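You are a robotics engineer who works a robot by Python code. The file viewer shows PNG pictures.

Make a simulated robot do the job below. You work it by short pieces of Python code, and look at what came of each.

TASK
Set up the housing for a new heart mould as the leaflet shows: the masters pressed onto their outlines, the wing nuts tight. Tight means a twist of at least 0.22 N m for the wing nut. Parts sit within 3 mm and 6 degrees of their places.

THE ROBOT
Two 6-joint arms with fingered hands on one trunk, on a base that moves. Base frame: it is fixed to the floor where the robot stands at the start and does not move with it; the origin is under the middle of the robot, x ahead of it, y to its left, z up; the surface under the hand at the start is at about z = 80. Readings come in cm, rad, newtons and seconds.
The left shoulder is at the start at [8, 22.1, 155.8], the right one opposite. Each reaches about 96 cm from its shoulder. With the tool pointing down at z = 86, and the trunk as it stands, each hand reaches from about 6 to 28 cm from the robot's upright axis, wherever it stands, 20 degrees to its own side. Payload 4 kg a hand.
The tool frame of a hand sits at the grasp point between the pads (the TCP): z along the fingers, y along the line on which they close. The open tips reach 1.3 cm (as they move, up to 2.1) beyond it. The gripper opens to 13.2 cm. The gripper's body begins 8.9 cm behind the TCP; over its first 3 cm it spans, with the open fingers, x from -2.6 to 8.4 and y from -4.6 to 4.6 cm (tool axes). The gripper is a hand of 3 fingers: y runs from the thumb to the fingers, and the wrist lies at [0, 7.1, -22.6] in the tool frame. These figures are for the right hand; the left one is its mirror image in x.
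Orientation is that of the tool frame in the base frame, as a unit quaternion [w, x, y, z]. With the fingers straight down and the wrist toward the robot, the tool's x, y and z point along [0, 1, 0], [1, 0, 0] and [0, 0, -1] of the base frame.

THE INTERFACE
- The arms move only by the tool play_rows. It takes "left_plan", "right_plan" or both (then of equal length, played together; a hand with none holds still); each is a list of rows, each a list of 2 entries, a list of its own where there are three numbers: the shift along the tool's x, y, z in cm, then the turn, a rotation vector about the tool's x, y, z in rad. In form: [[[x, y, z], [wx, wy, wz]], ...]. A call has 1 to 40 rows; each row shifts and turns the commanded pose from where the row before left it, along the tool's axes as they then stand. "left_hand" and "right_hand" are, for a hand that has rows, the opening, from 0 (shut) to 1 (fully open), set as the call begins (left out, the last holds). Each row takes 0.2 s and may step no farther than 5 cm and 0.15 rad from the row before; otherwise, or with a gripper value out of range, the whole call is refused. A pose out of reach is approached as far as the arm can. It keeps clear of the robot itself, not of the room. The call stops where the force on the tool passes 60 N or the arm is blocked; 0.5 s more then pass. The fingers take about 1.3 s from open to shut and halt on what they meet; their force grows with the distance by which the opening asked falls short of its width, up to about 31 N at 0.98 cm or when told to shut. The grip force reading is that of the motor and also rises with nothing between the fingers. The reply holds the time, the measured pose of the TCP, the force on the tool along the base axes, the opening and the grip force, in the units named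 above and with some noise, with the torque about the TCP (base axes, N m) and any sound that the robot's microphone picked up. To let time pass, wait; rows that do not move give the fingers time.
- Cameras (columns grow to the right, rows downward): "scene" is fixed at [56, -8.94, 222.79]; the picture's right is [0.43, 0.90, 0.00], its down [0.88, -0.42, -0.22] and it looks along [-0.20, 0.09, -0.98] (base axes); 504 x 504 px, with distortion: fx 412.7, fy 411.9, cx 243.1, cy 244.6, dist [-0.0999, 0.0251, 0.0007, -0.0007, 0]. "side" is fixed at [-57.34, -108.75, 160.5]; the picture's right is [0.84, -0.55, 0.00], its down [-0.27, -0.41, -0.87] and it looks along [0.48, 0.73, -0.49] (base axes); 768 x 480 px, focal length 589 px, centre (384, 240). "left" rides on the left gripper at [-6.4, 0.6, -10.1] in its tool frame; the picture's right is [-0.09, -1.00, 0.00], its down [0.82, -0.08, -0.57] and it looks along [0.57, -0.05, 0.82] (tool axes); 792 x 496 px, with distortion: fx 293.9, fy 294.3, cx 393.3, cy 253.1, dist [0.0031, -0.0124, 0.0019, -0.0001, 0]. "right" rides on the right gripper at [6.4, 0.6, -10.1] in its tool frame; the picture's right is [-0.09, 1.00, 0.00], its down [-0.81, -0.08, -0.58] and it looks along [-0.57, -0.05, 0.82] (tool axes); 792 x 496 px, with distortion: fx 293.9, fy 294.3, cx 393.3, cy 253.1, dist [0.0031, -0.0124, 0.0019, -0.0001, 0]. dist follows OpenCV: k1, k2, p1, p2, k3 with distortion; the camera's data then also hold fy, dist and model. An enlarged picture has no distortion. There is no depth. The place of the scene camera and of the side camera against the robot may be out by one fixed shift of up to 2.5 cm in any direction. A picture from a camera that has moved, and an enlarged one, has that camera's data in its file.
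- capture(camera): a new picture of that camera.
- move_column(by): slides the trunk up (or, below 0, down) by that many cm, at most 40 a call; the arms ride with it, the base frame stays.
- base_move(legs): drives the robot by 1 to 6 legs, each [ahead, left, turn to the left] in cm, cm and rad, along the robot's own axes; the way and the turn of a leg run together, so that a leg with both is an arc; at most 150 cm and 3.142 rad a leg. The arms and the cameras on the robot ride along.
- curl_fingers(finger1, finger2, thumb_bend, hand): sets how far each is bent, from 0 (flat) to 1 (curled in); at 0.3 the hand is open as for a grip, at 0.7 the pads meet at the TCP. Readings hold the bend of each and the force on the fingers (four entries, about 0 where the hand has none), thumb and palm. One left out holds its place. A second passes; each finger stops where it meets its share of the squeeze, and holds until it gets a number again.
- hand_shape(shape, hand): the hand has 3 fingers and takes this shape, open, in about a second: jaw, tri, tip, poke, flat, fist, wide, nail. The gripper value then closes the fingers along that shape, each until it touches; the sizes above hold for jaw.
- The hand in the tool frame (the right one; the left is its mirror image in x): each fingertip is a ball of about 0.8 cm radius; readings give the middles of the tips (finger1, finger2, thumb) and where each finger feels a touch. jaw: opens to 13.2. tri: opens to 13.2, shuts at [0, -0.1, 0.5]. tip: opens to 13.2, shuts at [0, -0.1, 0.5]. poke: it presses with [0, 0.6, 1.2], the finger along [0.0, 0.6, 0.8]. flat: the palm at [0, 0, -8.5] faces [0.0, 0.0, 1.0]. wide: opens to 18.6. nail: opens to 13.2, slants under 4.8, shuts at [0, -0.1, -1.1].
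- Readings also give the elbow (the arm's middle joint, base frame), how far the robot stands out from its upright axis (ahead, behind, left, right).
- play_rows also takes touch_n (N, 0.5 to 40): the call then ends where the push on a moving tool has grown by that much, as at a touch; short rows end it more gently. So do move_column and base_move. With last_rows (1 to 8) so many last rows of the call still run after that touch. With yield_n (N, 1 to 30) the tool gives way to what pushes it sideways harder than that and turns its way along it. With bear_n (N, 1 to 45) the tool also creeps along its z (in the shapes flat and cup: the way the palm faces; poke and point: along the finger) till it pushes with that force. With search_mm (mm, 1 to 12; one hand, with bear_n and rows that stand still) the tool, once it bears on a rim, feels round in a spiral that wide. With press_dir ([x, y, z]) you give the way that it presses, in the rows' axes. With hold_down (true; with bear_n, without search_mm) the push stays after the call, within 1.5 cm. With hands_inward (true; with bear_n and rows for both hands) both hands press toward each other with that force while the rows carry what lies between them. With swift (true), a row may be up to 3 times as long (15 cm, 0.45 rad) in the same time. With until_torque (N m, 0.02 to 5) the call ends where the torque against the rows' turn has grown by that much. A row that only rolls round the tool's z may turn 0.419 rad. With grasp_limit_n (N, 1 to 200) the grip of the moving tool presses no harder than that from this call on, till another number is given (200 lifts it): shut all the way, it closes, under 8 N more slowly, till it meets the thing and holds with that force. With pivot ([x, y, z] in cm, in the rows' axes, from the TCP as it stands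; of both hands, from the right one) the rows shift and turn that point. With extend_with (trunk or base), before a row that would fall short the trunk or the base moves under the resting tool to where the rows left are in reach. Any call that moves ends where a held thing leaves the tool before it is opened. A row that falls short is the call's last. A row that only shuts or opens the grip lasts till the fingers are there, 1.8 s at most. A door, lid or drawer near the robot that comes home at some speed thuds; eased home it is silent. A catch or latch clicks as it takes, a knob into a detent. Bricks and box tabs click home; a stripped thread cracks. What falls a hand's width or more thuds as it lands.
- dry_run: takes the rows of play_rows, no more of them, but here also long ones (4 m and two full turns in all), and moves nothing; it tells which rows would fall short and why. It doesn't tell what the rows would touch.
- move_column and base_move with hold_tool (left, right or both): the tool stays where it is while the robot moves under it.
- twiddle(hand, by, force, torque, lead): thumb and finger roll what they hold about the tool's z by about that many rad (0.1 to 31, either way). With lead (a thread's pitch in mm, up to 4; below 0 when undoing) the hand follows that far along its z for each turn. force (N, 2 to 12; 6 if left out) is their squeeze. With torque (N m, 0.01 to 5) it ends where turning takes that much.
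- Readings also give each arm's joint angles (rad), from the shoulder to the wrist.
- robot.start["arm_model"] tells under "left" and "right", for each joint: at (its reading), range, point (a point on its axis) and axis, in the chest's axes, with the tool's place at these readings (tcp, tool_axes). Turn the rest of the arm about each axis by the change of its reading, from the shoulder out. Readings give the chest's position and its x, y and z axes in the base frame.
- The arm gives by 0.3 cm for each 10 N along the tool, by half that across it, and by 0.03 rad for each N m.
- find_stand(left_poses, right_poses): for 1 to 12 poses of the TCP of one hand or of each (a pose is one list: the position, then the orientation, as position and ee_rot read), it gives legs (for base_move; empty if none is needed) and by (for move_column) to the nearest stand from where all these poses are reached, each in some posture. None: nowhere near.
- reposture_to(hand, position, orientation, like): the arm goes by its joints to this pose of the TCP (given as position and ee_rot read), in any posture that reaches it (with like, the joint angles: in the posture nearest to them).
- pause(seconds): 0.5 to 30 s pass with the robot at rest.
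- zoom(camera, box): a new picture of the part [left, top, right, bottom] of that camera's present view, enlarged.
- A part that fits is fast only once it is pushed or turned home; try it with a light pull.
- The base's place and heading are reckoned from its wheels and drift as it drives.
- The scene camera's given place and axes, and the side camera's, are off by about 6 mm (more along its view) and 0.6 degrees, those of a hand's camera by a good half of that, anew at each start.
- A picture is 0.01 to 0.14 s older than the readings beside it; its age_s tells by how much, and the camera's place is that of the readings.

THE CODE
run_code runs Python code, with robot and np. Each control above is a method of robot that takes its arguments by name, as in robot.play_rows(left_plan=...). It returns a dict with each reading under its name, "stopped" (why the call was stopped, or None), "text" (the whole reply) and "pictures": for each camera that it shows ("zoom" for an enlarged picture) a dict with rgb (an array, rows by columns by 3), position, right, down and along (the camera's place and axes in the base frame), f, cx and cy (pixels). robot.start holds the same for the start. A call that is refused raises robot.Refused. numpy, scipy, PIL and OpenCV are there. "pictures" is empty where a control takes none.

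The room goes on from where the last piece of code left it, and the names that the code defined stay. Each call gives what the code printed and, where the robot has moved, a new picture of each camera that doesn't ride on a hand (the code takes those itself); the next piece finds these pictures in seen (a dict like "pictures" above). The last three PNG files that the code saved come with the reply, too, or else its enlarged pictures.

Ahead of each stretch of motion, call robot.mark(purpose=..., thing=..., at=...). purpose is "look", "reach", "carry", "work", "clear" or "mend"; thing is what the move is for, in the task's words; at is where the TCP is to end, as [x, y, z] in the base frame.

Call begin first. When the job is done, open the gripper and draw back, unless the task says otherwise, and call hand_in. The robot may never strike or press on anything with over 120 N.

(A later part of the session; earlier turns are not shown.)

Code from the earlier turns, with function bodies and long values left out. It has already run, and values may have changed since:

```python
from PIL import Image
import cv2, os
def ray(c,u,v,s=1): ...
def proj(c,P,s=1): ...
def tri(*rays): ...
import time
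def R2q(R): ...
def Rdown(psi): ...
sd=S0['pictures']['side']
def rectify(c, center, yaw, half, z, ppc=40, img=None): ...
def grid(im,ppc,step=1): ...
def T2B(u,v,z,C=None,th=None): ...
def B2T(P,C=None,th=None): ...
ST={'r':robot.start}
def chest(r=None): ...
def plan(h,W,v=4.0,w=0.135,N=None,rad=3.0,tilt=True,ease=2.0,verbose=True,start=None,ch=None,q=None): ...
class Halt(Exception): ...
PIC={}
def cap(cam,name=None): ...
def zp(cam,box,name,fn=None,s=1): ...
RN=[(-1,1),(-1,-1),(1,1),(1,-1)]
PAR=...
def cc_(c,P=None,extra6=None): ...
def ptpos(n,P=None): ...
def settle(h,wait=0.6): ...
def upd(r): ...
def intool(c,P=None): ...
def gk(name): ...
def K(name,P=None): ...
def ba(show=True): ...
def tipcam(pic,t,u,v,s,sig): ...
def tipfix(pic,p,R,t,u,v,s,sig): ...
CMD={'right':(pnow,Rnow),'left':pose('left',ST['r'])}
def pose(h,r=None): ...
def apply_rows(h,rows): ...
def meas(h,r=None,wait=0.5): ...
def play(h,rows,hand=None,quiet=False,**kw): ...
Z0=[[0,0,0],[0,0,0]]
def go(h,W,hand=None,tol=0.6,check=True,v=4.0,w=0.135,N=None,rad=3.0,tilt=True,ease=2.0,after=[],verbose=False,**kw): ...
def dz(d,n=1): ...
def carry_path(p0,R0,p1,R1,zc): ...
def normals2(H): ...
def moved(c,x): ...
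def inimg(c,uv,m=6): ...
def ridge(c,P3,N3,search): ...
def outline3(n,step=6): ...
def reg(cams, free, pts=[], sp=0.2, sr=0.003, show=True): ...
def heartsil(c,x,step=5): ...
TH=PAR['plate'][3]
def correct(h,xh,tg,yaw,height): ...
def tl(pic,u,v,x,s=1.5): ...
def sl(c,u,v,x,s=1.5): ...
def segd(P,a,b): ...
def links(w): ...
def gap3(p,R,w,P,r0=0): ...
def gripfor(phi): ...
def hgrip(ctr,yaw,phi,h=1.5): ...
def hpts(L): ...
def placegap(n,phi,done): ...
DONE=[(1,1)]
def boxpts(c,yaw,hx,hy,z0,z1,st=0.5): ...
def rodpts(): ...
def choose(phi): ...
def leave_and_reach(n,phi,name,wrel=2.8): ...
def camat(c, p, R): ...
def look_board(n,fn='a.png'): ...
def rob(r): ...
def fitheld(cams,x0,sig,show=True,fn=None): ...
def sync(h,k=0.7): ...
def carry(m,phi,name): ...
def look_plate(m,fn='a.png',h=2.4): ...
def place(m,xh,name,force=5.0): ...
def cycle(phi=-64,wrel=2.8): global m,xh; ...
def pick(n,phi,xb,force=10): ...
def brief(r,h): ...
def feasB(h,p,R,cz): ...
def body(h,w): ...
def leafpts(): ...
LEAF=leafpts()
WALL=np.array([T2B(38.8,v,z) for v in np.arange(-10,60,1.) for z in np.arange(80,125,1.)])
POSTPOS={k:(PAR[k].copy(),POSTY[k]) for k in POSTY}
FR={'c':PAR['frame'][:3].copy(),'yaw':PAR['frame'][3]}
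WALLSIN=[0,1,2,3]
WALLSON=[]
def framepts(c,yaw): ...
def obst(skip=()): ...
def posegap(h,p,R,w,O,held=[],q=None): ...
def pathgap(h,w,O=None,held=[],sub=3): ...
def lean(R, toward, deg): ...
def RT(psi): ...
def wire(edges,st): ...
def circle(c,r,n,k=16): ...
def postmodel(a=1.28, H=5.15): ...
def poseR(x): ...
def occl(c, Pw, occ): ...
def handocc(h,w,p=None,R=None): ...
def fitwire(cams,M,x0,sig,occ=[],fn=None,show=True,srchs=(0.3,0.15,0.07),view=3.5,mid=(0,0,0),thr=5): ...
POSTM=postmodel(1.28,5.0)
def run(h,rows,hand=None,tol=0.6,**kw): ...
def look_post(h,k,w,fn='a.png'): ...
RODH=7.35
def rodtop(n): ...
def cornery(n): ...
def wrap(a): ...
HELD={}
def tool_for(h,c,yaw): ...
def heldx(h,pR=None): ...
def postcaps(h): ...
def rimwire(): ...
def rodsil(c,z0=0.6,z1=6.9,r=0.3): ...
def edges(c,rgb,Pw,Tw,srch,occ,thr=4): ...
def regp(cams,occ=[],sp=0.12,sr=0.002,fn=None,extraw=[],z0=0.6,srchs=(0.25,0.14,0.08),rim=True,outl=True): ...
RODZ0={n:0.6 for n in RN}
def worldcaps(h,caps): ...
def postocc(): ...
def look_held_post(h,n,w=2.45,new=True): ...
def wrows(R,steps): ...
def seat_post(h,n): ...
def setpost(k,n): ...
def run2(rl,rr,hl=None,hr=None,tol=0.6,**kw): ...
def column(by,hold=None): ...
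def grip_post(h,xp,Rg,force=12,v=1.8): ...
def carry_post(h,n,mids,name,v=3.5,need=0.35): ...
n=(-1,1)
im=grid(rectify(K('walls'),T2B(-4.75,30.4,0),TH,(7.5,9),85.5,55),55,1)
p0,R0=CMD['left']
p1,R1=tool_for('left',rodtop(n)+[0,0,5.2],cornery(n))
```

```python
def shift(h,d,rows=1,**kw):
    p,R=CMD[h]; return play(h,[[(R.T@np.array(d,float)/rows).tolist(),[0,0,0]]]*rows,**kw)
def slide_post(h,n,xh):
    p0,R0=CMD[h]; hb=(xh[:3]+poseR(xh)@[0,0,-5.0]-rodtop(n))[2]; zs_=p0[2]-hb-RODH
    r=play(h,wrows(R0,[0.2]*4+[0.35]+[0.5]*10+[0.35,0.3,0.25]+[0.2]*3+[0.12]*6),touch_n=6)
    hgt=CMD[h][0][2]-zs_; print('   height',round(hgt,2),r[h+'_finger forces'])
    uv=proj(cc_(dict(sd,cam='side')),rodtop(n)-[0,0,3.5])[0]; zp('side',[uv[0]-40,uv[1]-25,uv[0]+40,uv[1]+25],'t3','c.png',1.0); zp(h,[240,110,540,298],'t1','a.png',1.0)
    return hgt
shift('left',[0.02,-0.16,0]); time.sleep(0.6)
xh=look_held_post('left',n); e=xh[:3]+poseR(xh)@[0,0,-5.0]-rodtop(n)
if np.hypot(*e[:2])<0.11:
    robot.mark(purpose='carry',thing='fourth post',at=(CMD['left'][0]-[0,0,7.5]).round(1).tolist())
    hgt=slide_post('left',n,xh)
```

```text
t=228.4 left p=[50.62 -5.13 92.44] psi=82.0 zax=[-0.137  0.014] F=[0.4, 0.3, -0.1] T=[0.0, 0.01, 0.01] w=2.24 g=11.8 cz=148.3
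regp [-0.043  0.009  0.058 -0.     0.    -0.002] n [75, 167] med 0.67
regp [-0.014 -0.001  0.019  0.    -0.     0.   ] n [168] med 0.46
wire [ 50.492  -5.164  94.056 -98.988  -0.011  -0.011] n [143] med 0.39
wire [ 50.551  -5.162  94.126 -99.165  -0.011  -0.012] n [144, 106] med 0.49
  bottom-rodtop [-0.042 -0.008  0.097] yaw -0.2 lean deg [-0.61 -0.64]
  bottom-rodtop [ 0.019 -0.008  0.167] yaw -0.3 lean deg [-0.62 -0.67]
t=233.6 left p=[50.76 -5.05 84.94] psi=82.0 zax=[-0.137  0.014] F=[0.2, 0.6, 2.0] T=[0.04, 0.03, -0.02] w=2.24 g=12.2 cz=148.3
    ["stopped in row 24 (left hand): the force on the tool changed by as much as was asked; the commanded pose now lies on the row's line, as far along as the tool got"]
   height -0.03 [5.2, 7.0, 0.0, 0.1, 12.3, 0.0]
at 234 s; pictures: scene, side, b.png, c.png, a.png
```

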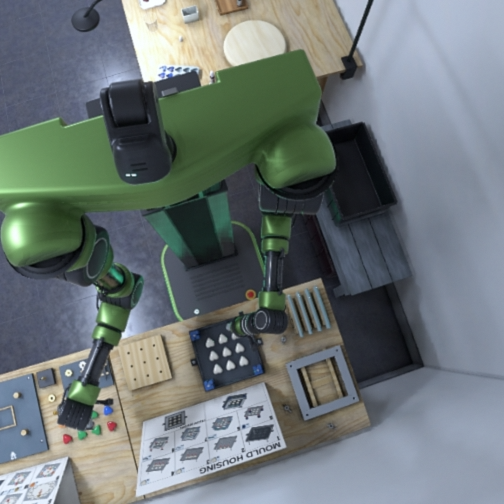

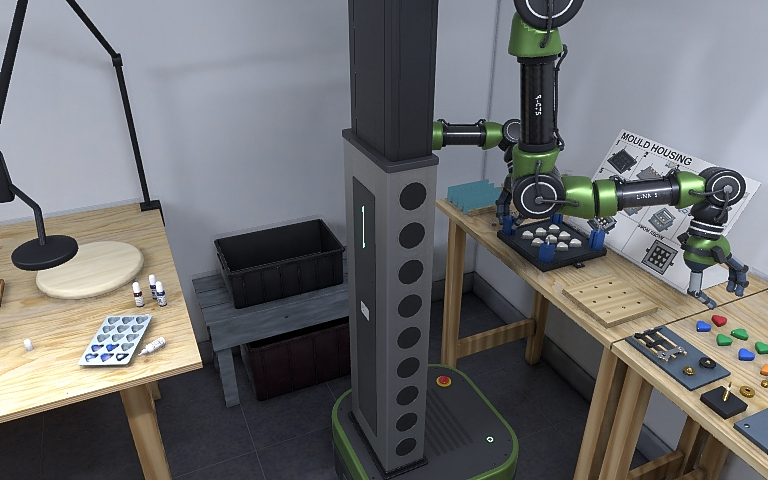

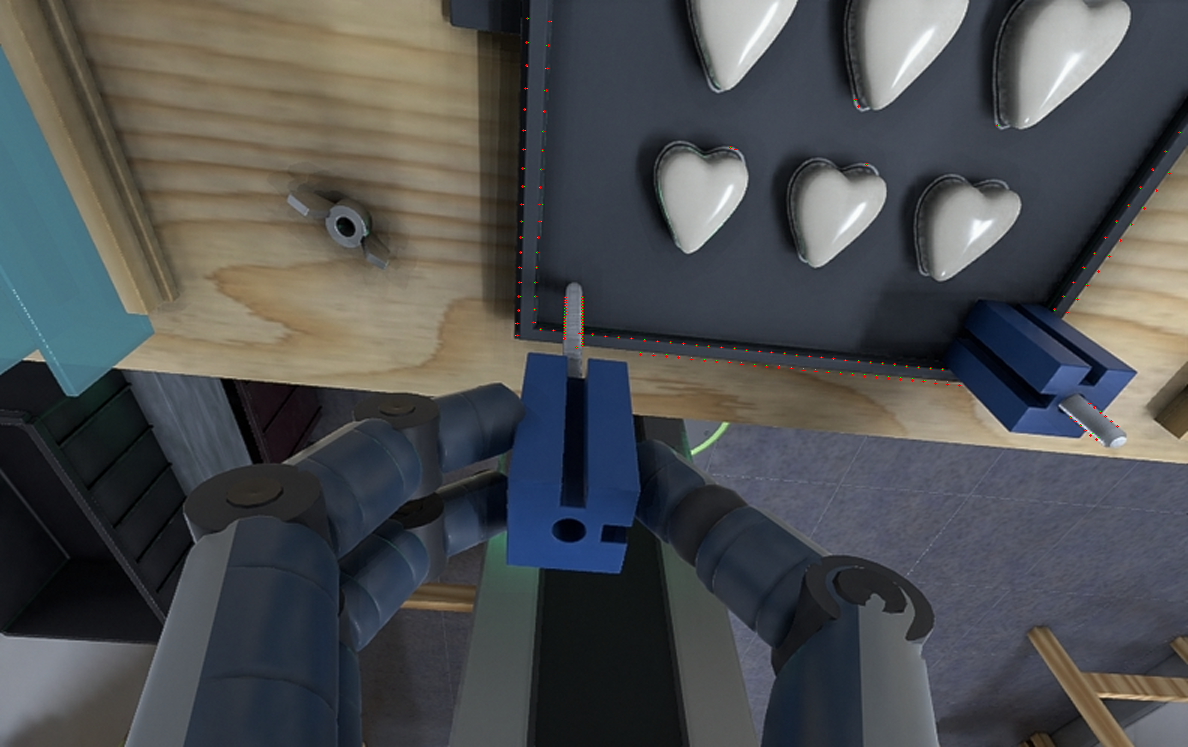

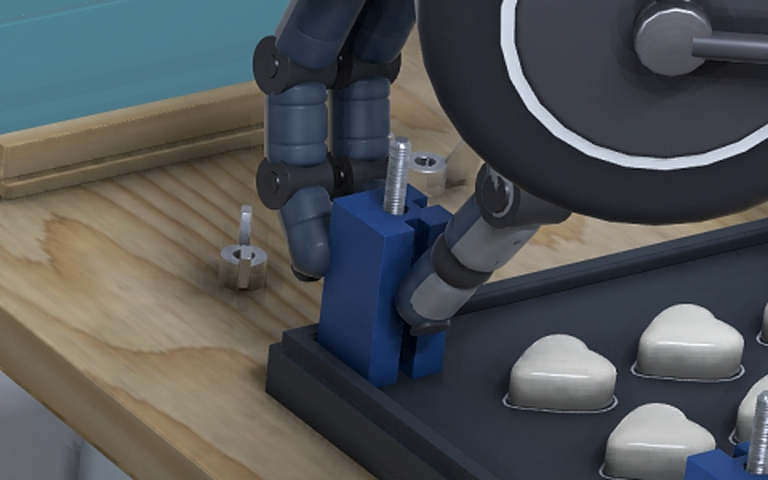

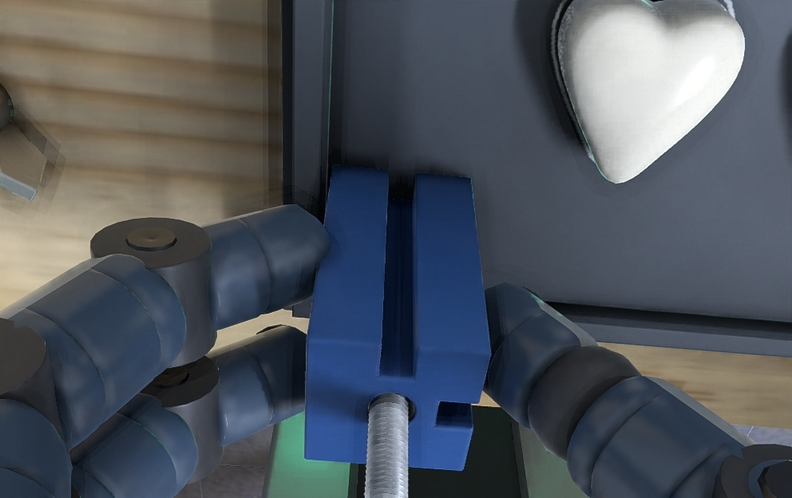

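```python
setpost('post3',(-1,1))
for u,v in[(393,438),(378,676),(133,241),(121,474)]:
    o,d=ray(K('s_rack'),u,v,1.5); a=np.radians(TH); nu=np.array([np.cos(a),np.sin(a),0]); P=o+d*((T2B(-12.1,0,0)-o)@nu)/(d@nu); print(B2T(P))
robot.mark(purpose='clear',thing='fourth post',at=(CMD['left'][0]+[0,0,9.7]).round(1).tolist())
play('left',[Z0],hand=3.9/13.2,quiet=True)
column(9.7)
cp,cR=chest()
for ln in (0,10,18):
    print('lean',ln)
    for nm,uv,ps,zs_ in [('w3',(-4.75,35.1),90,(85.2,91)),('w2',(-4.75,31.9),90,(85.2,91)),('left',(0,8.2),90,(86.3,92)),('right',(0,-8.2),90,(86.3,92)),('w0',(-4.75,25.5),-90,(85.2,91)),('w1',(-4.75,28.7),-90,(85.2,91)),('near',(-8.2,0),-180,(86.3,92)),('far',(8.2,0),-180,(86.3,92))]:
        print('  ',nm,[feasB('left',T2B(*uv,z),lean(RT(ps),ps+90,ln),cp[2]) for z in zs_])
zp('scene',[186,310,270,394],'sc_posts','a.png',2); zp('side',[490,195,618,275],'s_posts','b.png',1.5)
```

```text
[-12.1    25.422  85.513]
[-12.1    25.328  80.625]
[-12.1    35.016  85.578]
[-12.1    34.95   80.629]
t=236.6 left p=[50.73 -5.14 94.63] psi=82.0 zax=[-0.137  0.012] F=[0.4, -1.3, 0.2] T=[0.04, 0.03, -0.02] w=3.96 g=0.1 cz=158.05
t=236.6 right p=[ 56.46 -61.03 100.47] psi=-15.4 zax=[ 0.348 -0.353] F=[-0.3, -0.1, 0.3] T=[-0.02, -0.01, -0.01] w=3.84 g=0.1 cz=158.05
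lean 0
   w3 ['rel54:0.27/j4/e1.46', 'rel54:0.12/j4/e1.68']
   w2 ['rel59:0.32/j4/e1.50', 'rel59:0.18/j4/e1.72']
   left ['rel108:0.81/j4/e1.50', 'rel108:0.68/j4/e1.70']
   right ['rel132:1.00/j5/e1.26', 'rel132:0.87/j5/e1.48']
   w0 ['rel-76:0.50/j4/e1.57', 'rel-76:0.37/j4/e1.79']
   w1 ['rel-83:0.58/j4/e1.58', 'rel-83:0.46/j4/e1.80']
   near ['rel-119:0.79/j0/e1.55', 'rel-119:0.79/j0/e1.76']
   far ['rel-141:0.83/j5/e1.25', 'rel-141:0.72/j5/e1.48']
lean 10
   w3 ['rel49:0.34/j4/e1.52', 'rel49:0.20/j4/e1.73']
   w2 ['rel54:0.40/j4/e1.56', 'rel54:0.27/j4/e1.77']
   left ['rel110:0.90/j1/e1.57', 'rel110:0.79/j2/e1.77']
   right ['rel136:0.98/j5/e1.33', 'rel136:0.87/j5/e1.55']
   w0 ['rel-78:0.39/j4/e1.48', 'rel-78:0.25/j4/e1.70']
   w1 ['rel-84:0.46/j4/e1.49', 'rel-84:0.32/j4/e1.71']
   near ['rel-116:0.73/j0/e1.45', 'rel-116:0.65/j4/e1.66']
   far ['rel-137:0.88/j5/e1.14', 'rel-137:0.74/j5/e1.38']
lean 18
   w3 ['rel44:0.38/j4/e1.53', 'rel44:0.25/j4/e1.75']
   w2 ['rel50:0.45/j4/e1.57', 'rel50:0.32/j4/e1.79']
   left ['rel113:0.84/j1/e1.59', 'rel113:0.76/j2/e1.80']
   right ['rel139:0.93/j5/e1.36', 'rel139:0.84/j5/e1.58']
   w0 ['rel-79:0.31/j4/e1.37', 'rel-79:0.17/j4/e1.60']
   w1 ['rel-85:0.37/j4/e1.38', 'rel-85:0.23/j4/e1.61']
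   near ['rel-113:0.66/j4/e1.35', 'rel-113:0.54/j4/e1.57']
   far ['rel-134:0.90/j5/e1.01', 'rel-134:0.75/j5/e1.27']
at 237 s; pictures: scene, side, a.png, b.png
```

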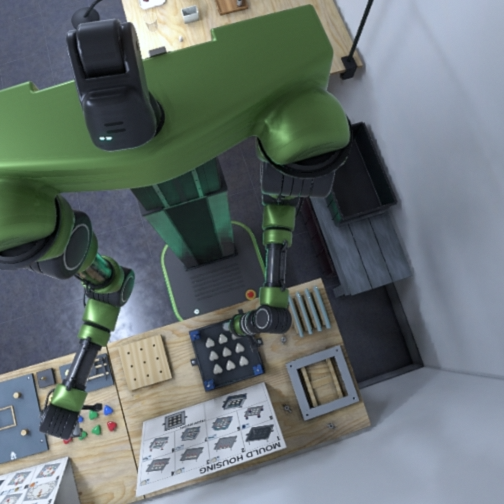

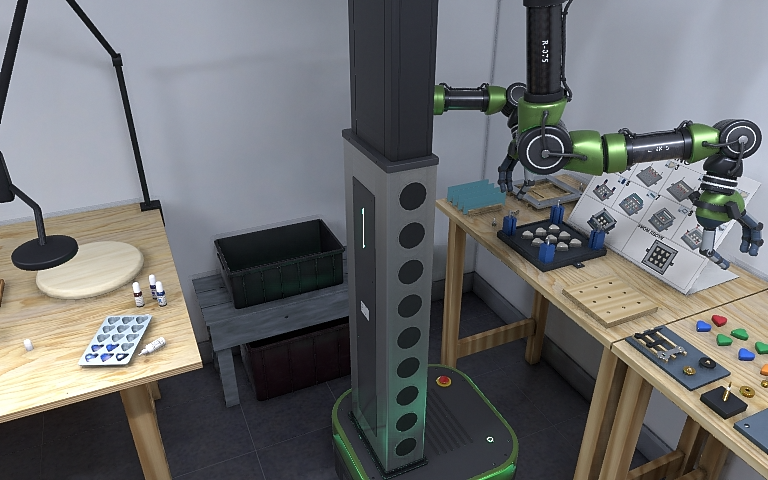

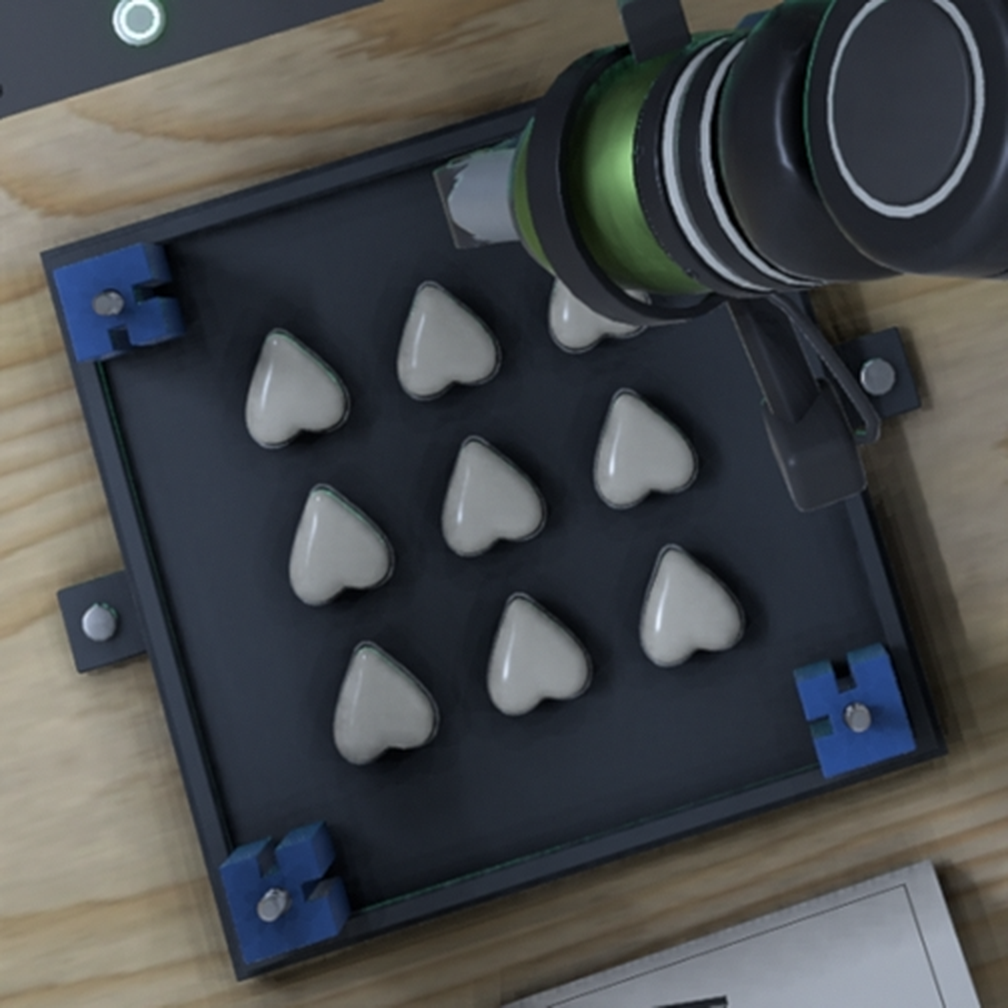

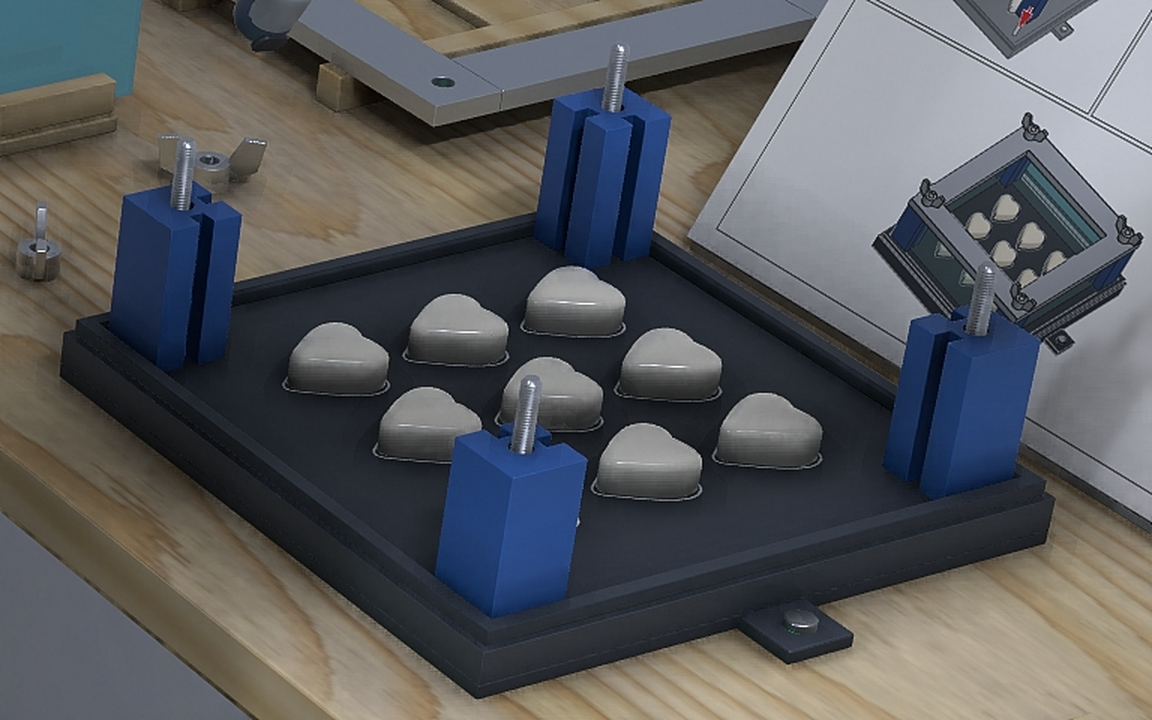

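```python
def links(w):
    k=(w-1.7)
    F=[(0.72+0.5*w,0.5,0.78),(3.1+0.58*k,-0.87,0.85),(4.4+0.33*k,-4.07-0.12*k,1.0),(2.8,-8.3,1.1)]
    T=[(-0.83-0.5*w,0.37,0.8),(-3.0-0.5*k,-1.2,0.85),(-4.5-0.35*k,-4.3,1.2),(-2.6,-8.5,1.2)]
    return [[(np.array([x,L[i][0],L[i][1]]),np.array([x,L[i+1][0],L[i+1][1]]),L[i][2] if i==0 else max(L[i][2],L[i+1][2])) for i in range(3)] for x,L in((1.2,F),(-1.2,F),(0,T))]
def boxmodel(hx,hy,z0,z1,st=0.3):
    E=[]
    for z,n in((z1,(0,0,1)),(z0,(0,0,-1))):
        for s in(1,-1): E+=[((-hx,s*hy,z),(hx,s*hy,z),n,(0,s,0)),((s*hx,-hy,z),(s*hx,hy,z),n,(s,0,0))]
    for a in(1,-1):
        for b in(1,-1): E.append(((a*hx,b*hy,z0),(a*hx,b*hy,z1),(a,0,0),(0,b,0)))
    return E
WL_,WH=7.38,4.97
def wallmodel(z0=-WH,hx=WL_):
    E=boxmodel(hx,0.2,z0,0); long=[e for e in E if abs(e[0][0]-e[1][0])>1]; rest=[e for e in E if abs(e[0][0]-e[1][0])<=1]
    if z0>-WH: long=[e for e in long if e[0][2]==0]; rest=[e for e in rest if not(e[0][2]==z0 and e[1][2]==z0)]
    short=[e for e in rest if e[0][2]==e[1][2]]; vert=[e for e in rest if e[0][2]!=e[1][2]]
    return [np.vstack(x) for x in zip(wire(long,0.3),wire(vert,0.3),wire(short,0.06))]
WALLM=wallmodel(); WALLTOP=wallmodel(-3.5)
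def rackpos(i): return T2B(-4.77,25.5+3.2*i,85.56)
def obst(skip=()):
    O={'rods':rodpts(),'hearts':hpts([(ptpos(('hole',)+m),TH) for m in DONE])[::3],'leaf':LEAF,'wall':WALL,'frame':framepts(FR['c'],FR['yaw'])}
    for k,(c,y) in POSTPOS.items(): O[k]=boxpts(c,y+45,1.28,1.28,c[2]-5.0,c[2],0.64)
    if WALLSIN: O['rack']=np.vstack([boxpts(rackpos(i),TH,7.4,0.2,81,85.56,0.6) for i in WALLSIN])
    if WALLSON: O['walls']=np.vstack([boxpts(T2B(8.2*a,8.2*b,0),TH+(90 if a else 0),7.4,0.2,82,86.6,0.6) for a,b in WALLSON])
    return {k:v for k,v in O.items() if k not in skip}
LEAN=10
def wallgrip(c,yaw,side,up=0):
    # side +1: fingers to the wall's left
    ps=yaw+90*side; R=lean(Rdown(ps),ps+90-TH,LEAN); return np.array(c)+R[:,1]*0.055-[0,0,0.78]-R[:,2]*0.45+[0,0,up],R
def look_rack(i,fn='a.png'):
    p,R=CMD['left']; cm=camat(zp('left',[200,0,600,250],'t1'),p,R); cm2=camat(zp('left',[250,170,550,358],'t2'),p,R)
    x=fitwire([cm,cm2],WALLTOP,np.r_[rackpos(i),TH,0,0],[.3,.3,.05,1.5,.01,.002],occ=handocc('left',1.0),fn=fn,view=8,mid=(2,0,0)); print('  vs model',B2T(x[:3])-B2T(rackpos(i)),round(x[3]-TH,2)); return x
i=3; pg,Rg=wallgrip(rackpos(i),TH,1,2.4)
rows=plan('left',[(pg+[0,0,2.5],Rg,2),(pg,Rg)]); g=pathgap('left',1.0); print(g)
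robot.mark(purpose='reach',thing='first wall',at=(pg-[0,0,2.4]).round(1).tolist())
run('left',rows,hand=0.95/13.2); time.sleep(0.5); sync('left'); print(ST['r']['left_fingertips'])
xw=look_rack(i)
zp('scene',[186,310,270,394],'sc_posts'); zp('side',[490,195,618,275],'s_posts')
POSTTOP=[a[POSTM[0][:,2]>-3.5] for a in POSTM]
def fixedcams(a,b):
    ca=K(a); ca=moved(ca,regp([ca],postocc(),sp=0.1,sr=1e-5,z0=RODZ0)); cb=K(b); cb=moved(cb,regp([cb],postocc(),sp=0.1,sr=1e-5,z0=RODZ0)); return ca,cb
ca,cb=fixedcams('sc_posts','s_posts'); PX={}
for n in RN:
    b=ptpos(('rodbot',)+n); PX[n]=fitwire([ca,cb],POSTTOP,np.r_[b+[0,0,5],cornery(n),0,0],[.1,.1,.1,3,.003,.003],occ=[(b+[0,0,5.4],b+[0,0,7.2],0.3)],show=False,srchs=(0.15,0.08),fn='b.png',view=2.5)
    print(n,B2T(PX[n][:3])-B2T(b+[0,0,5]),round(wrap(PX[n][3]-cornery(n)),2))
```

```text
left rows 10 tilt 0.0 margins [1.15 0.74 0.67 2.16 0.23 1.07] ikerr 0.0 maxdq 0.16
{'rack': (0.96, 10.0)}
t=239.1 left p=[57.88 20.94 87.63] psi=81.6 zax=[ 0.174 -0.031] F=[-0.7, -0.1, -0.6] T=[0.01, -0.02, 0.0] w=0.86 g=0.1 cz=158.05
[[-1.11, 1.41, 0.62], [1.17, 1.35, 0.49], [0.02, -1.44, 0.36]]
wire [58.173 21.002 85.582 -8.506 -0.     0.   ] n [57, 70] med 0.67
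  vs model [0.047 0.158 0.022] 0.32
regp [ 0.074  0.025 -0.135  0.    -0.    -0.   ] n [309] med 0.82
regp [-0.005 -0.015 -0.045 -0.     0.     0.   ] n [333] med 0.58
(-1, 1) [ 0.104  0.009 -0.076] -0.18
(-1, -1) [-0.008 -0.006 -0.062] -0.85
(1, 1) [ 0.094  0.025 -0.071] -0.3
(1, -1) [ 0.089  0.095 -0.04 ] -0.57
at 239 s; pictures: scene, side, a.png, b.png
```

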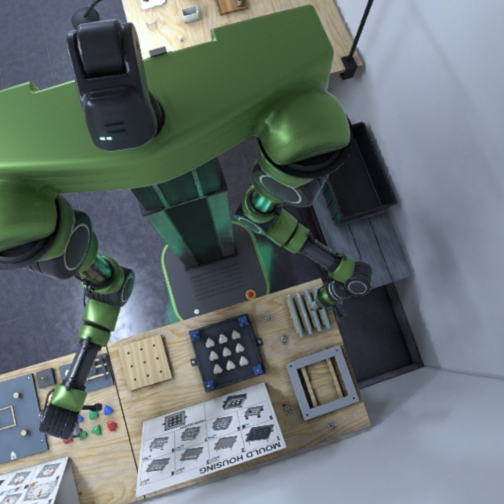

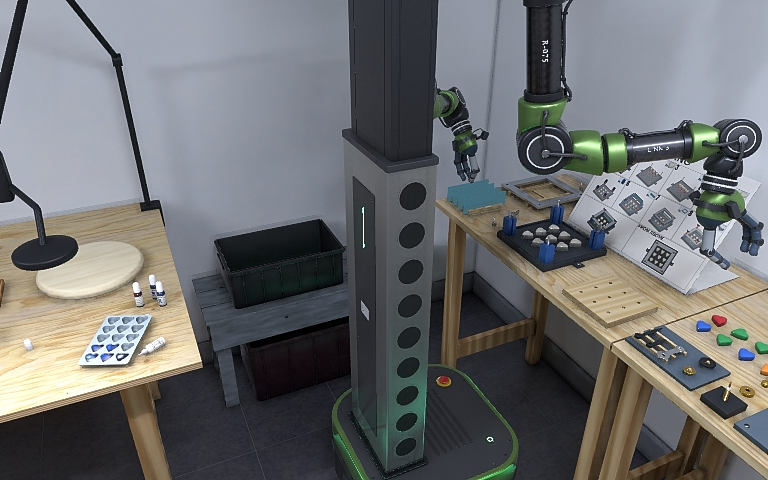

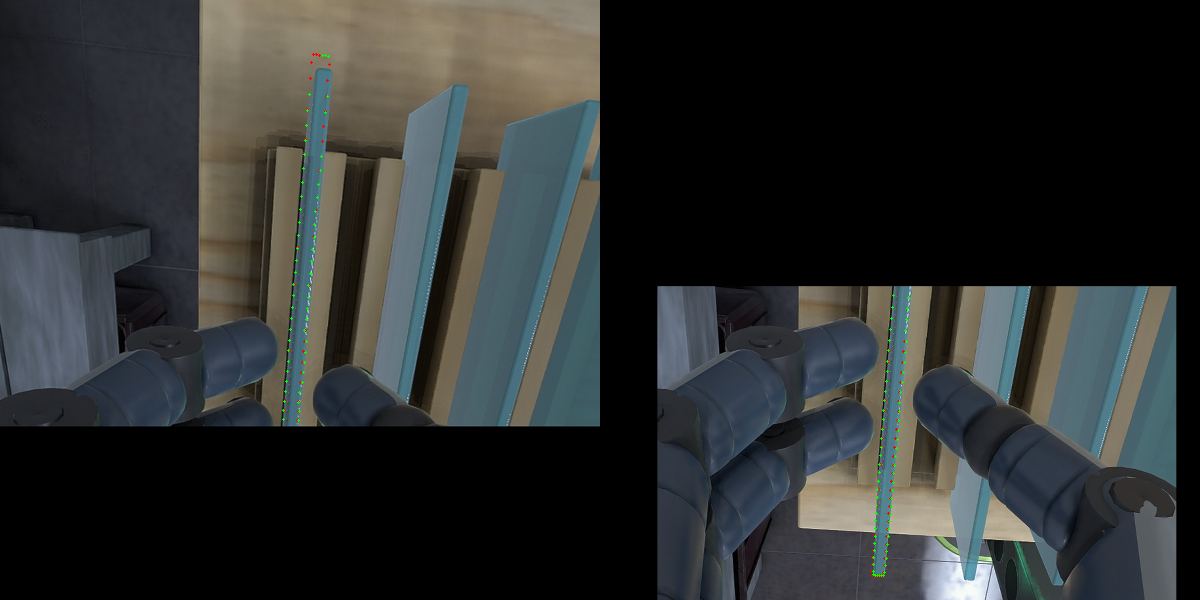

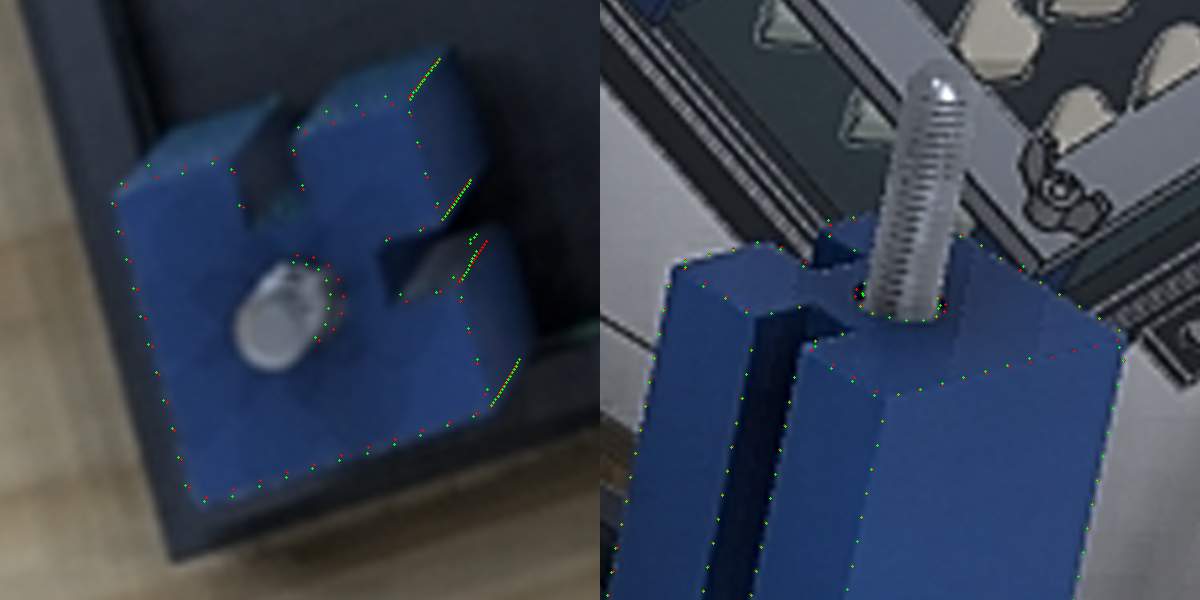

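```python
def teal(c):
    d=dict(c); a=c['rgb'].astype(float); t=np.clip(((a[...,1]-a[...,0])-0.6*(a[...,2]-a[...,1]))/(a[...,1]+25)*600,0,130); d['rgb']=np.repeat(t[...,None],3,2).astype(np.uint8); return d
def overlay(cams,items,fn,s=1.0,vert=False):
    ims=[]
    for c in cams:
        im=cv2.resize(c['rgb'],None,fx=s,fy=s,interpolation=cv2.INTER_CUBIC)
        for M,x in items:
            R=poseR(x); Pw=M[0]@R.T+x[:3]; v=np.array(c['position'])-Pw; vis=(np.maximum(((M[2]@R.T)*v).sum(1),((M[3]@R.T)*v).sum(1))>0)&(-v@c['along']>1)
            for u,v in proj(c,Pw[vis],s):
                if abs(u)<5000 and abs(v)<5000: cv2.circle(im,(int(round(u)),int(round(v))),1,(255,0,0),-1)
        ims.append(im)
    W=max(i.shape[1] for i in ims); Image.fromarray(np.vstack([np.pad(i,((0,0),(0,W-i.shape[1]),(0,0))) for i in ims])).save(fn)
def look_rack(i,fn='a.png'):
    p,R=CMD['left']; full=camat(dict(cap('left'),cam='left'),p,R); c0=rackpos(i); d=np.array([np.cos(np.radians(TH)),np.sin(np.radians(TH)),0]); cams=[]
    ends=sorted([proj(full,c0+s*WL_*d)[0] for s in(1,-1)],key=lambda a:a[1])
    for k,box in enumerate([[ends[0][0]-160,max(0,ends[0][1]-25),ends[0][0]+160,max(0,ends[0][1]-25)+200],[ends[1][0]-140,ends[1][1]-145,ends[1][0]+140,ends[1][1]+30]]): cams.append(camat(zp('left',box,f't{k}'),p,R))
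    x=fitwire([teal(c) for c in cams],WALLTOP,np.r_[c0,TH,0,0],[.3,.3,.25,1.5,.01,.002],occ=handocc('left',1.0),srchs=(0.45,0.2,0.1,0.06),thr=20); print('  vs model',B2T(x[:3])-B2T(c0),round(x[3]-TH,2))
    overlay(cams,[(WALLTOP,x)],fn); return x
xw=look_rack(3); Image.fromarray(teal(PIC['t0'])['rgb']).save('b.png')
```

```text
wire [57.968 20.944 85.354 -8.697  0.001  0.   ] n [52, 64] med 0.5
  vs model [-0.146  0.069 -0.206] 0.13
at 239 s; pictures: a.png, b.png
```

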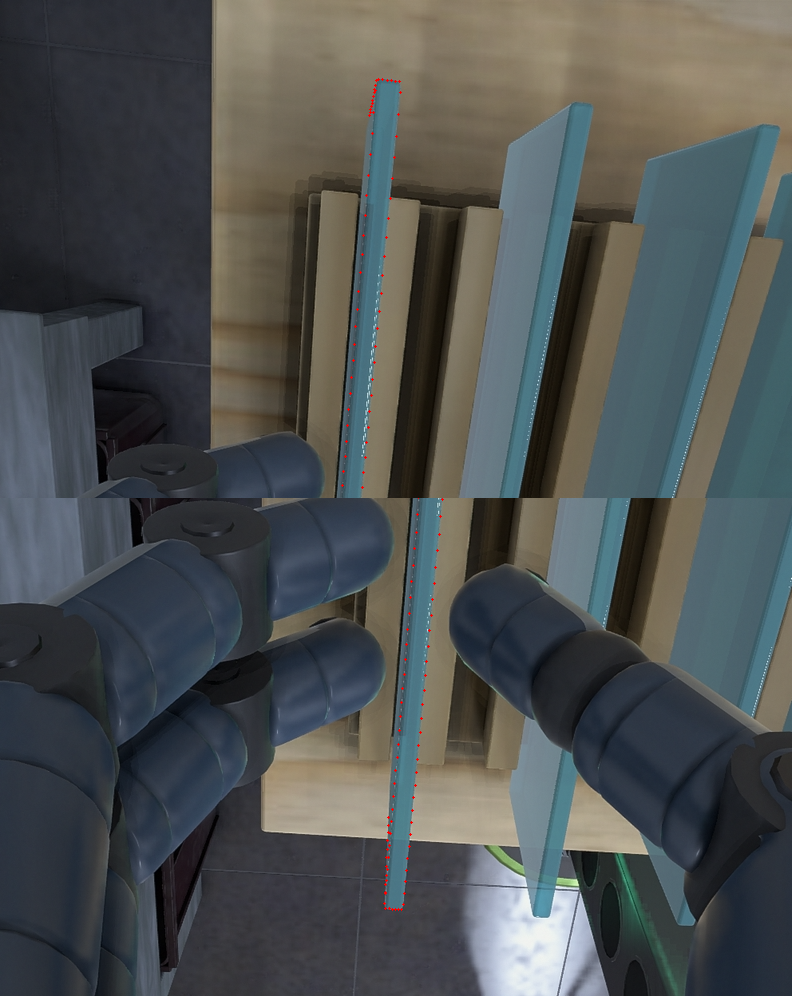

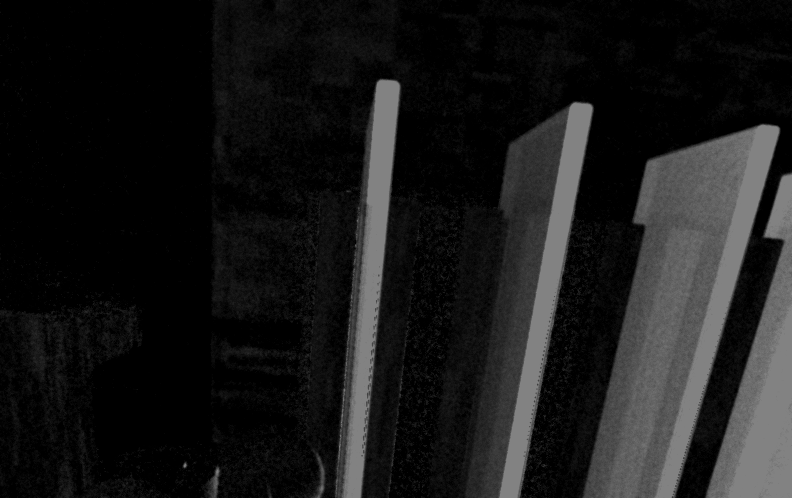

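```python
def grip_wall(i,xw,side,force=12,deep=0.0):
    c=np.r_[xw[:2],xw[2]+0.06-deep]; pg,Rg=wallgrip(c,xw[3],side)
    r=go('left',[(pg+[0,0,1.4],Rg,0.2),(pg,Rg)],v=0.45,ease=1.5,tilt=False,check=False,touch_n=4,tol=None)
    if r['stopped']: raise Halt('touched')
    r=play('left',[Z0],hand=0,grasp_limit_n=force); print('   ',r['left_finger forces'],r.get('left_touch'))
    if min(np.array(r['left_finger forces'])[[0,1,4]])<0.8: raise Halt('grip')
    p,R=CMD['left']; HELD['left']=(R.T@(xw[:3]-p),R.T@poseR(xw)); WALLSIN.remove(i)
grip_wall(3,xw,1)
zp('left',[250,130,550,318],'t1','a.png',1.5); zp('side',[440,160,512,205],'t3','b.png',1.5)
```

```text
t=241.3 left p=[57.83 21.02 85.17] psi=81.5 zax=[ 0.172 -0.025] F=[-0.3, 0.5, 0.7] T=[0.02, 0.0, 0.02] w=0.86 g=0.1 cz=158.05
t=242.4 left p=[57.83 21.05 85.14] psi=81.5 zax=[ 0.172 -0.025] F=[0.0, 0.1, 0.8] T=[0.02, 0.03, 0.0] w=0.01 g=12.1 cz=158.05
    [6.2, 4.8, 0.0, 0.0, 10.9, 0.0] [[-1.09, 0.21, 0.52], [1.18, 0.15, 0.54], [0.0, -0.17, 0.33]]
at 242 s; pictures: scene, side, a.png, b.png
```

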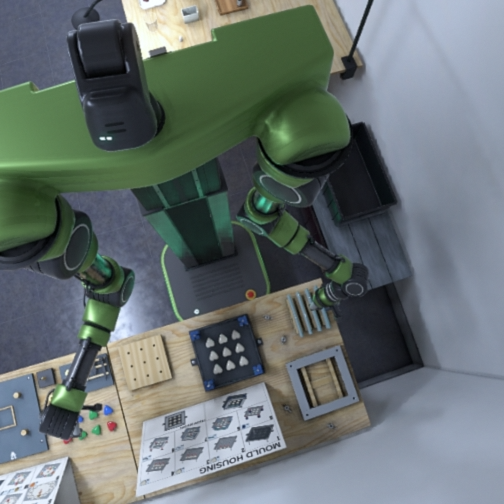

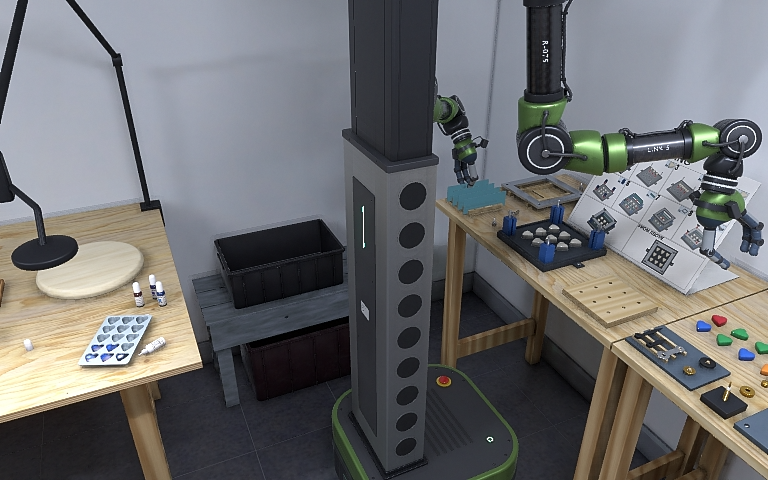

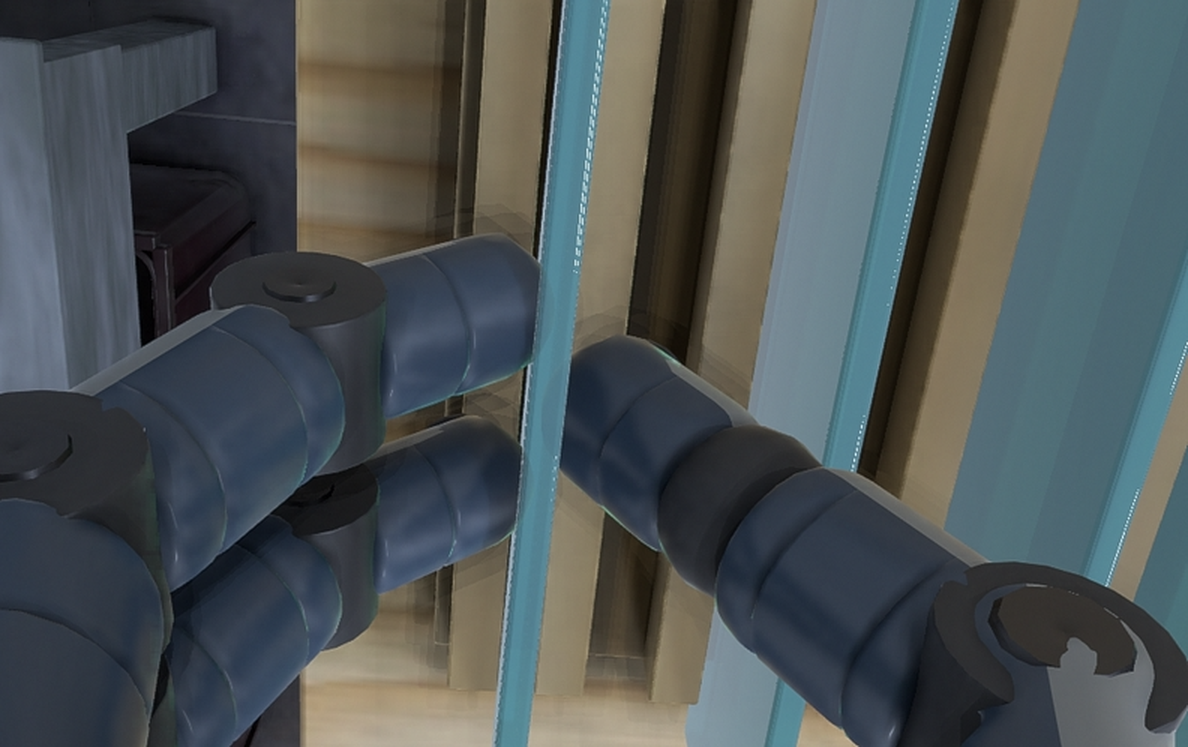

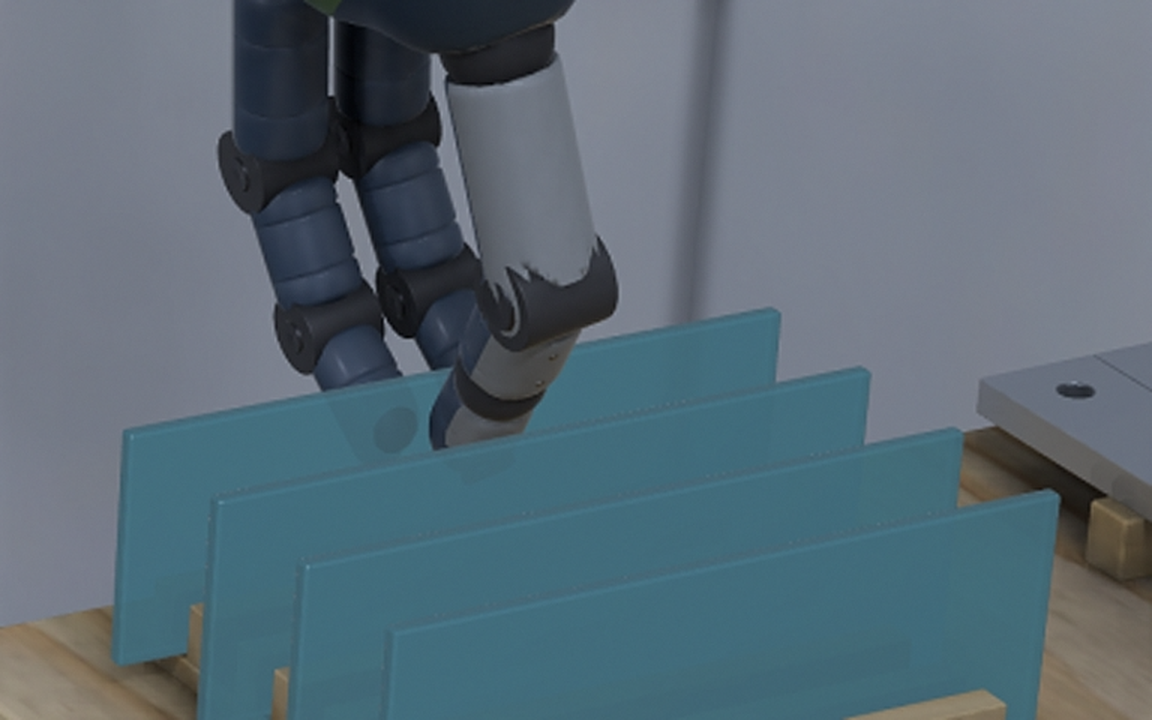

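```python
def wallcaps(h='left'):
    t,M=HELD[h]; return [(t+M@[-7.2,0,z],t+M@[7.2,0,z],0.22) for z in(-0.2,-1.3,-2.5,-3.6,-4.75)]
ZP=PAR['plate'][2]
def walltarget(ab,gap):
    return T2B(8.2*ab[0],8.2*ab[1],ZP+5.0+gap+WH)
def carry_wall(ab,yaw,name,mids=None,gap=0.6):
    p0,R0=CMD['left']; p1,R1=tool_for('left',walltarget(ab,gap),yaw); zc=p1[2]-gap+2.35+0.9
    W=[(np.r_[p0[:2],zc-1.0],R0,2.0)]+(mids(p1,R1,zc) if mids else [(np.r_[p0[:2]*0.6+p1[:2]*0.4,zc],R0,3)])+[(np.r_[p1[:2],zc],R1,0.9),(p1,R1)]
    rows=plan('left',W,start=(p0+[0,0,1.5],R0),v=3.5); g=pathgap('left',0.3,held=wallcaps()); print(g)
    if min(v[0] for v in g.values())<0.3: raise Halt('gap')
    rows=wrows(R0,[-0.25,-0.5,-0.75])+rows
    robot.mark(purpose='carry',thing=name,at=(p1-[0,0,5+gap]).round(1).tolist())
    run('left',rows); time.sleep(0.6); sync('left')
def wallposts(ab): return [n for n in RN if (ab[0] and n[0]==ab[0]) or (ab[1] and n[1]==ab[1])]
def look_held_wall(ab,yaw):
    h='left'; p,R=CMD[h]; full=camat(dict(cap(h),cam=h),p,R); ns=wallposts(ab); ns.sort(key=lambda n:proj(full,ptpos(('rodbot',)+n)+[0,0,5])[0,1]); e=[proj(full,ptpos(('rodbot',)+n)+[0,0,5])[0] for n in ns]
    zp(h,[e[0][0]-150,max(0,e[0][1]-75),e[0][0]+150,max(0,e[0][1]-75)+188],'t0'); zp(h,[e[1][0]-100,e[1][1]-62,e[1][0]+100,e[1][1]+63],'t1'); zp(h,[60,0,760,438],'t2')
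    uv=proj(cc_(dict(sd,cam='side')),walltarget(ab,0)-[0,0,4.5])[0]; zp('side',[uv[0]-56,uv[1]-35,uv[0]+56,uv[1]+35],'t3')
    x0=heldx(h); occ=handocc(h,0.3); Rw=poseR(x0); wocc=[(x0[:3]+Rw@[-7.2,0,z],x0[:3]+Rw@[7.2,0,z],0.3) for z in np.arange(-4.8,0,0.4)]
    for q in WALLSON: wocc+=[(T2B(8.2*q[0]-7*q[1],8.2*q[1]-7*q[0],ZP+z),T2B(8.2*q[0]+7*q[1],8.2*q[1]+7*q[0],ZP+z),0.4) for z in np.arange(0.3,5,0.6)]
    ca=[camat(PIC[k],p,R) for k in('t0','t1','t2')]
    pw=[]
    for n in RN:
        Rp=poseR([0,0,0,cornery(n),0,0]); m=POSTM[0][:,2]==0; m&=np.hypot(*POSTM[0][:,:2].T)>0.5; pw.append((POSTM[0][m]@Rp.T+ptpos(('rodbot',)+n)+[0,0,5],POSTM[1][m]@Rp.T))
    x=regp(ca,occ+wocc,extraw=pw,z0=RODZ0,rim=False,fn='b.png',srchs=(0.3,0.15,0.1)); ca=[moved(c,x) for c in ca]
    cs=K('t3')
    xa=fitwire([teal(ca[0]),teal(ca[1]),teal(cs)],WALLM,x0,[.25,.25,.2,1.5,.04,.04],occ=occ,srchs=(0.45,0.25,0.12,0.07),thr=12)
    out=[]
    for n,c in zip(ns,ca):
        b=ptpos(('rodbot',)+n); xp=fitwire([c,cs],POSTTOP,np.r_[b+[0,0,5],cornery(n),0,0],[.1,.1,.03,2,.003,.003],occ=occ+wocc+[(b+[0,0,5.4],b+[0,0,7.2],0.3)],show=False,srchs=(0.15,0.08)); PX[n]=xp
        dirn=(walltarget(ab,0)-b)*[1,1,0]; dirn/=np.linalg.norm(dirn); Rp=poseR(xp); ax=Rp[:,0] if abs(Rp[:,0]@dirn)>0.7 else Rp[:,1]
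        out.append(xp[:3]+ax*0.85)
    ex=np.array([np.cos(np.radians(yaw)),np.sin(np.radians(yaw)),0]); ey=np.array([-ex[1],ex[0],0]); out.sort(key=lambda P:P@ex); Rw=poseR(xa)
    E=[np.array([ex,ey,[0,0,1]])@(xa[:3]+Rw@[s*WL_,0,-WH]-P) for s,P in zip((-1,1),out)]
    print('  ends (along, across, height)',E[0],E[1],'lean',round(np.degrees(Rw[:,2]@ey),2),'pitch',round(np.degrees(Rw[2,0]),2),'posts',[(B2T(PX[n][:3])-B2T(ptpos(('rodbot',)+n)))[:2].round(2) for n in ns])
    overlay(ca[:2],[(WALLM,xa)]+[(POSTTOP,PX[n]) for n in ns],'a.png'); overlay([cs],[(WALLM,xa)],'c.png',1.5)
    HELD[h]=(R.T@(xa[:3]-p),R.T@poseR(xa)); d=out[1]-out[0]
    return xa,np.array(E),(out[0]+out[1])/2,np.degrees(np.arctan2(d[1],d[0]))
ab=(0,-1); yaw=TH
carry_wall(ab,yaw,'first wall')
xa,E,mid,yw=look_held_wall(ab,yaw)
```

```text
left rows 17 tilt 0.0 margins [1.05 0.72 0.62 2.15 0.16 0.85] ikerr 0.0 maxdq 0.16
{'rods': (0.48, 16.0), 'post1': (0.6, 17.0), 'post2': (3.53, 11.0), 'post4': (0.6, 17.0), 'post3': (3.25, 11.0), 'rack': (1.16, 0.0)}
t=246.9 left p=[ 56.03 -22.58  91.91] psi=80.9 zax=[ 0.174 -0.026] F=[0.5, -0.9, -0.4] T=[0.0, 0.0, 0.01] w=0.01 g=11.9 cz=158.05
regp [-0.177 -0.177  0.189  0.004 -0.    -0.005] n [43, 37, 154] med 0.89
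wire [ 56.115 -22.718  92.427 -10.637  -0.024   0.022] n [34, 48, 153] med 0.5
  ends (along, across, height) [-0.133  0.052  0.98 ] [-0.118 -0.495  0.693] lean 1.57 pitch -0.97 posts [array([0.01, 0.06]), array([-0.04, -0.02])]
at 247 s; pictures: scene, side, b.png, a.png, c.png
```

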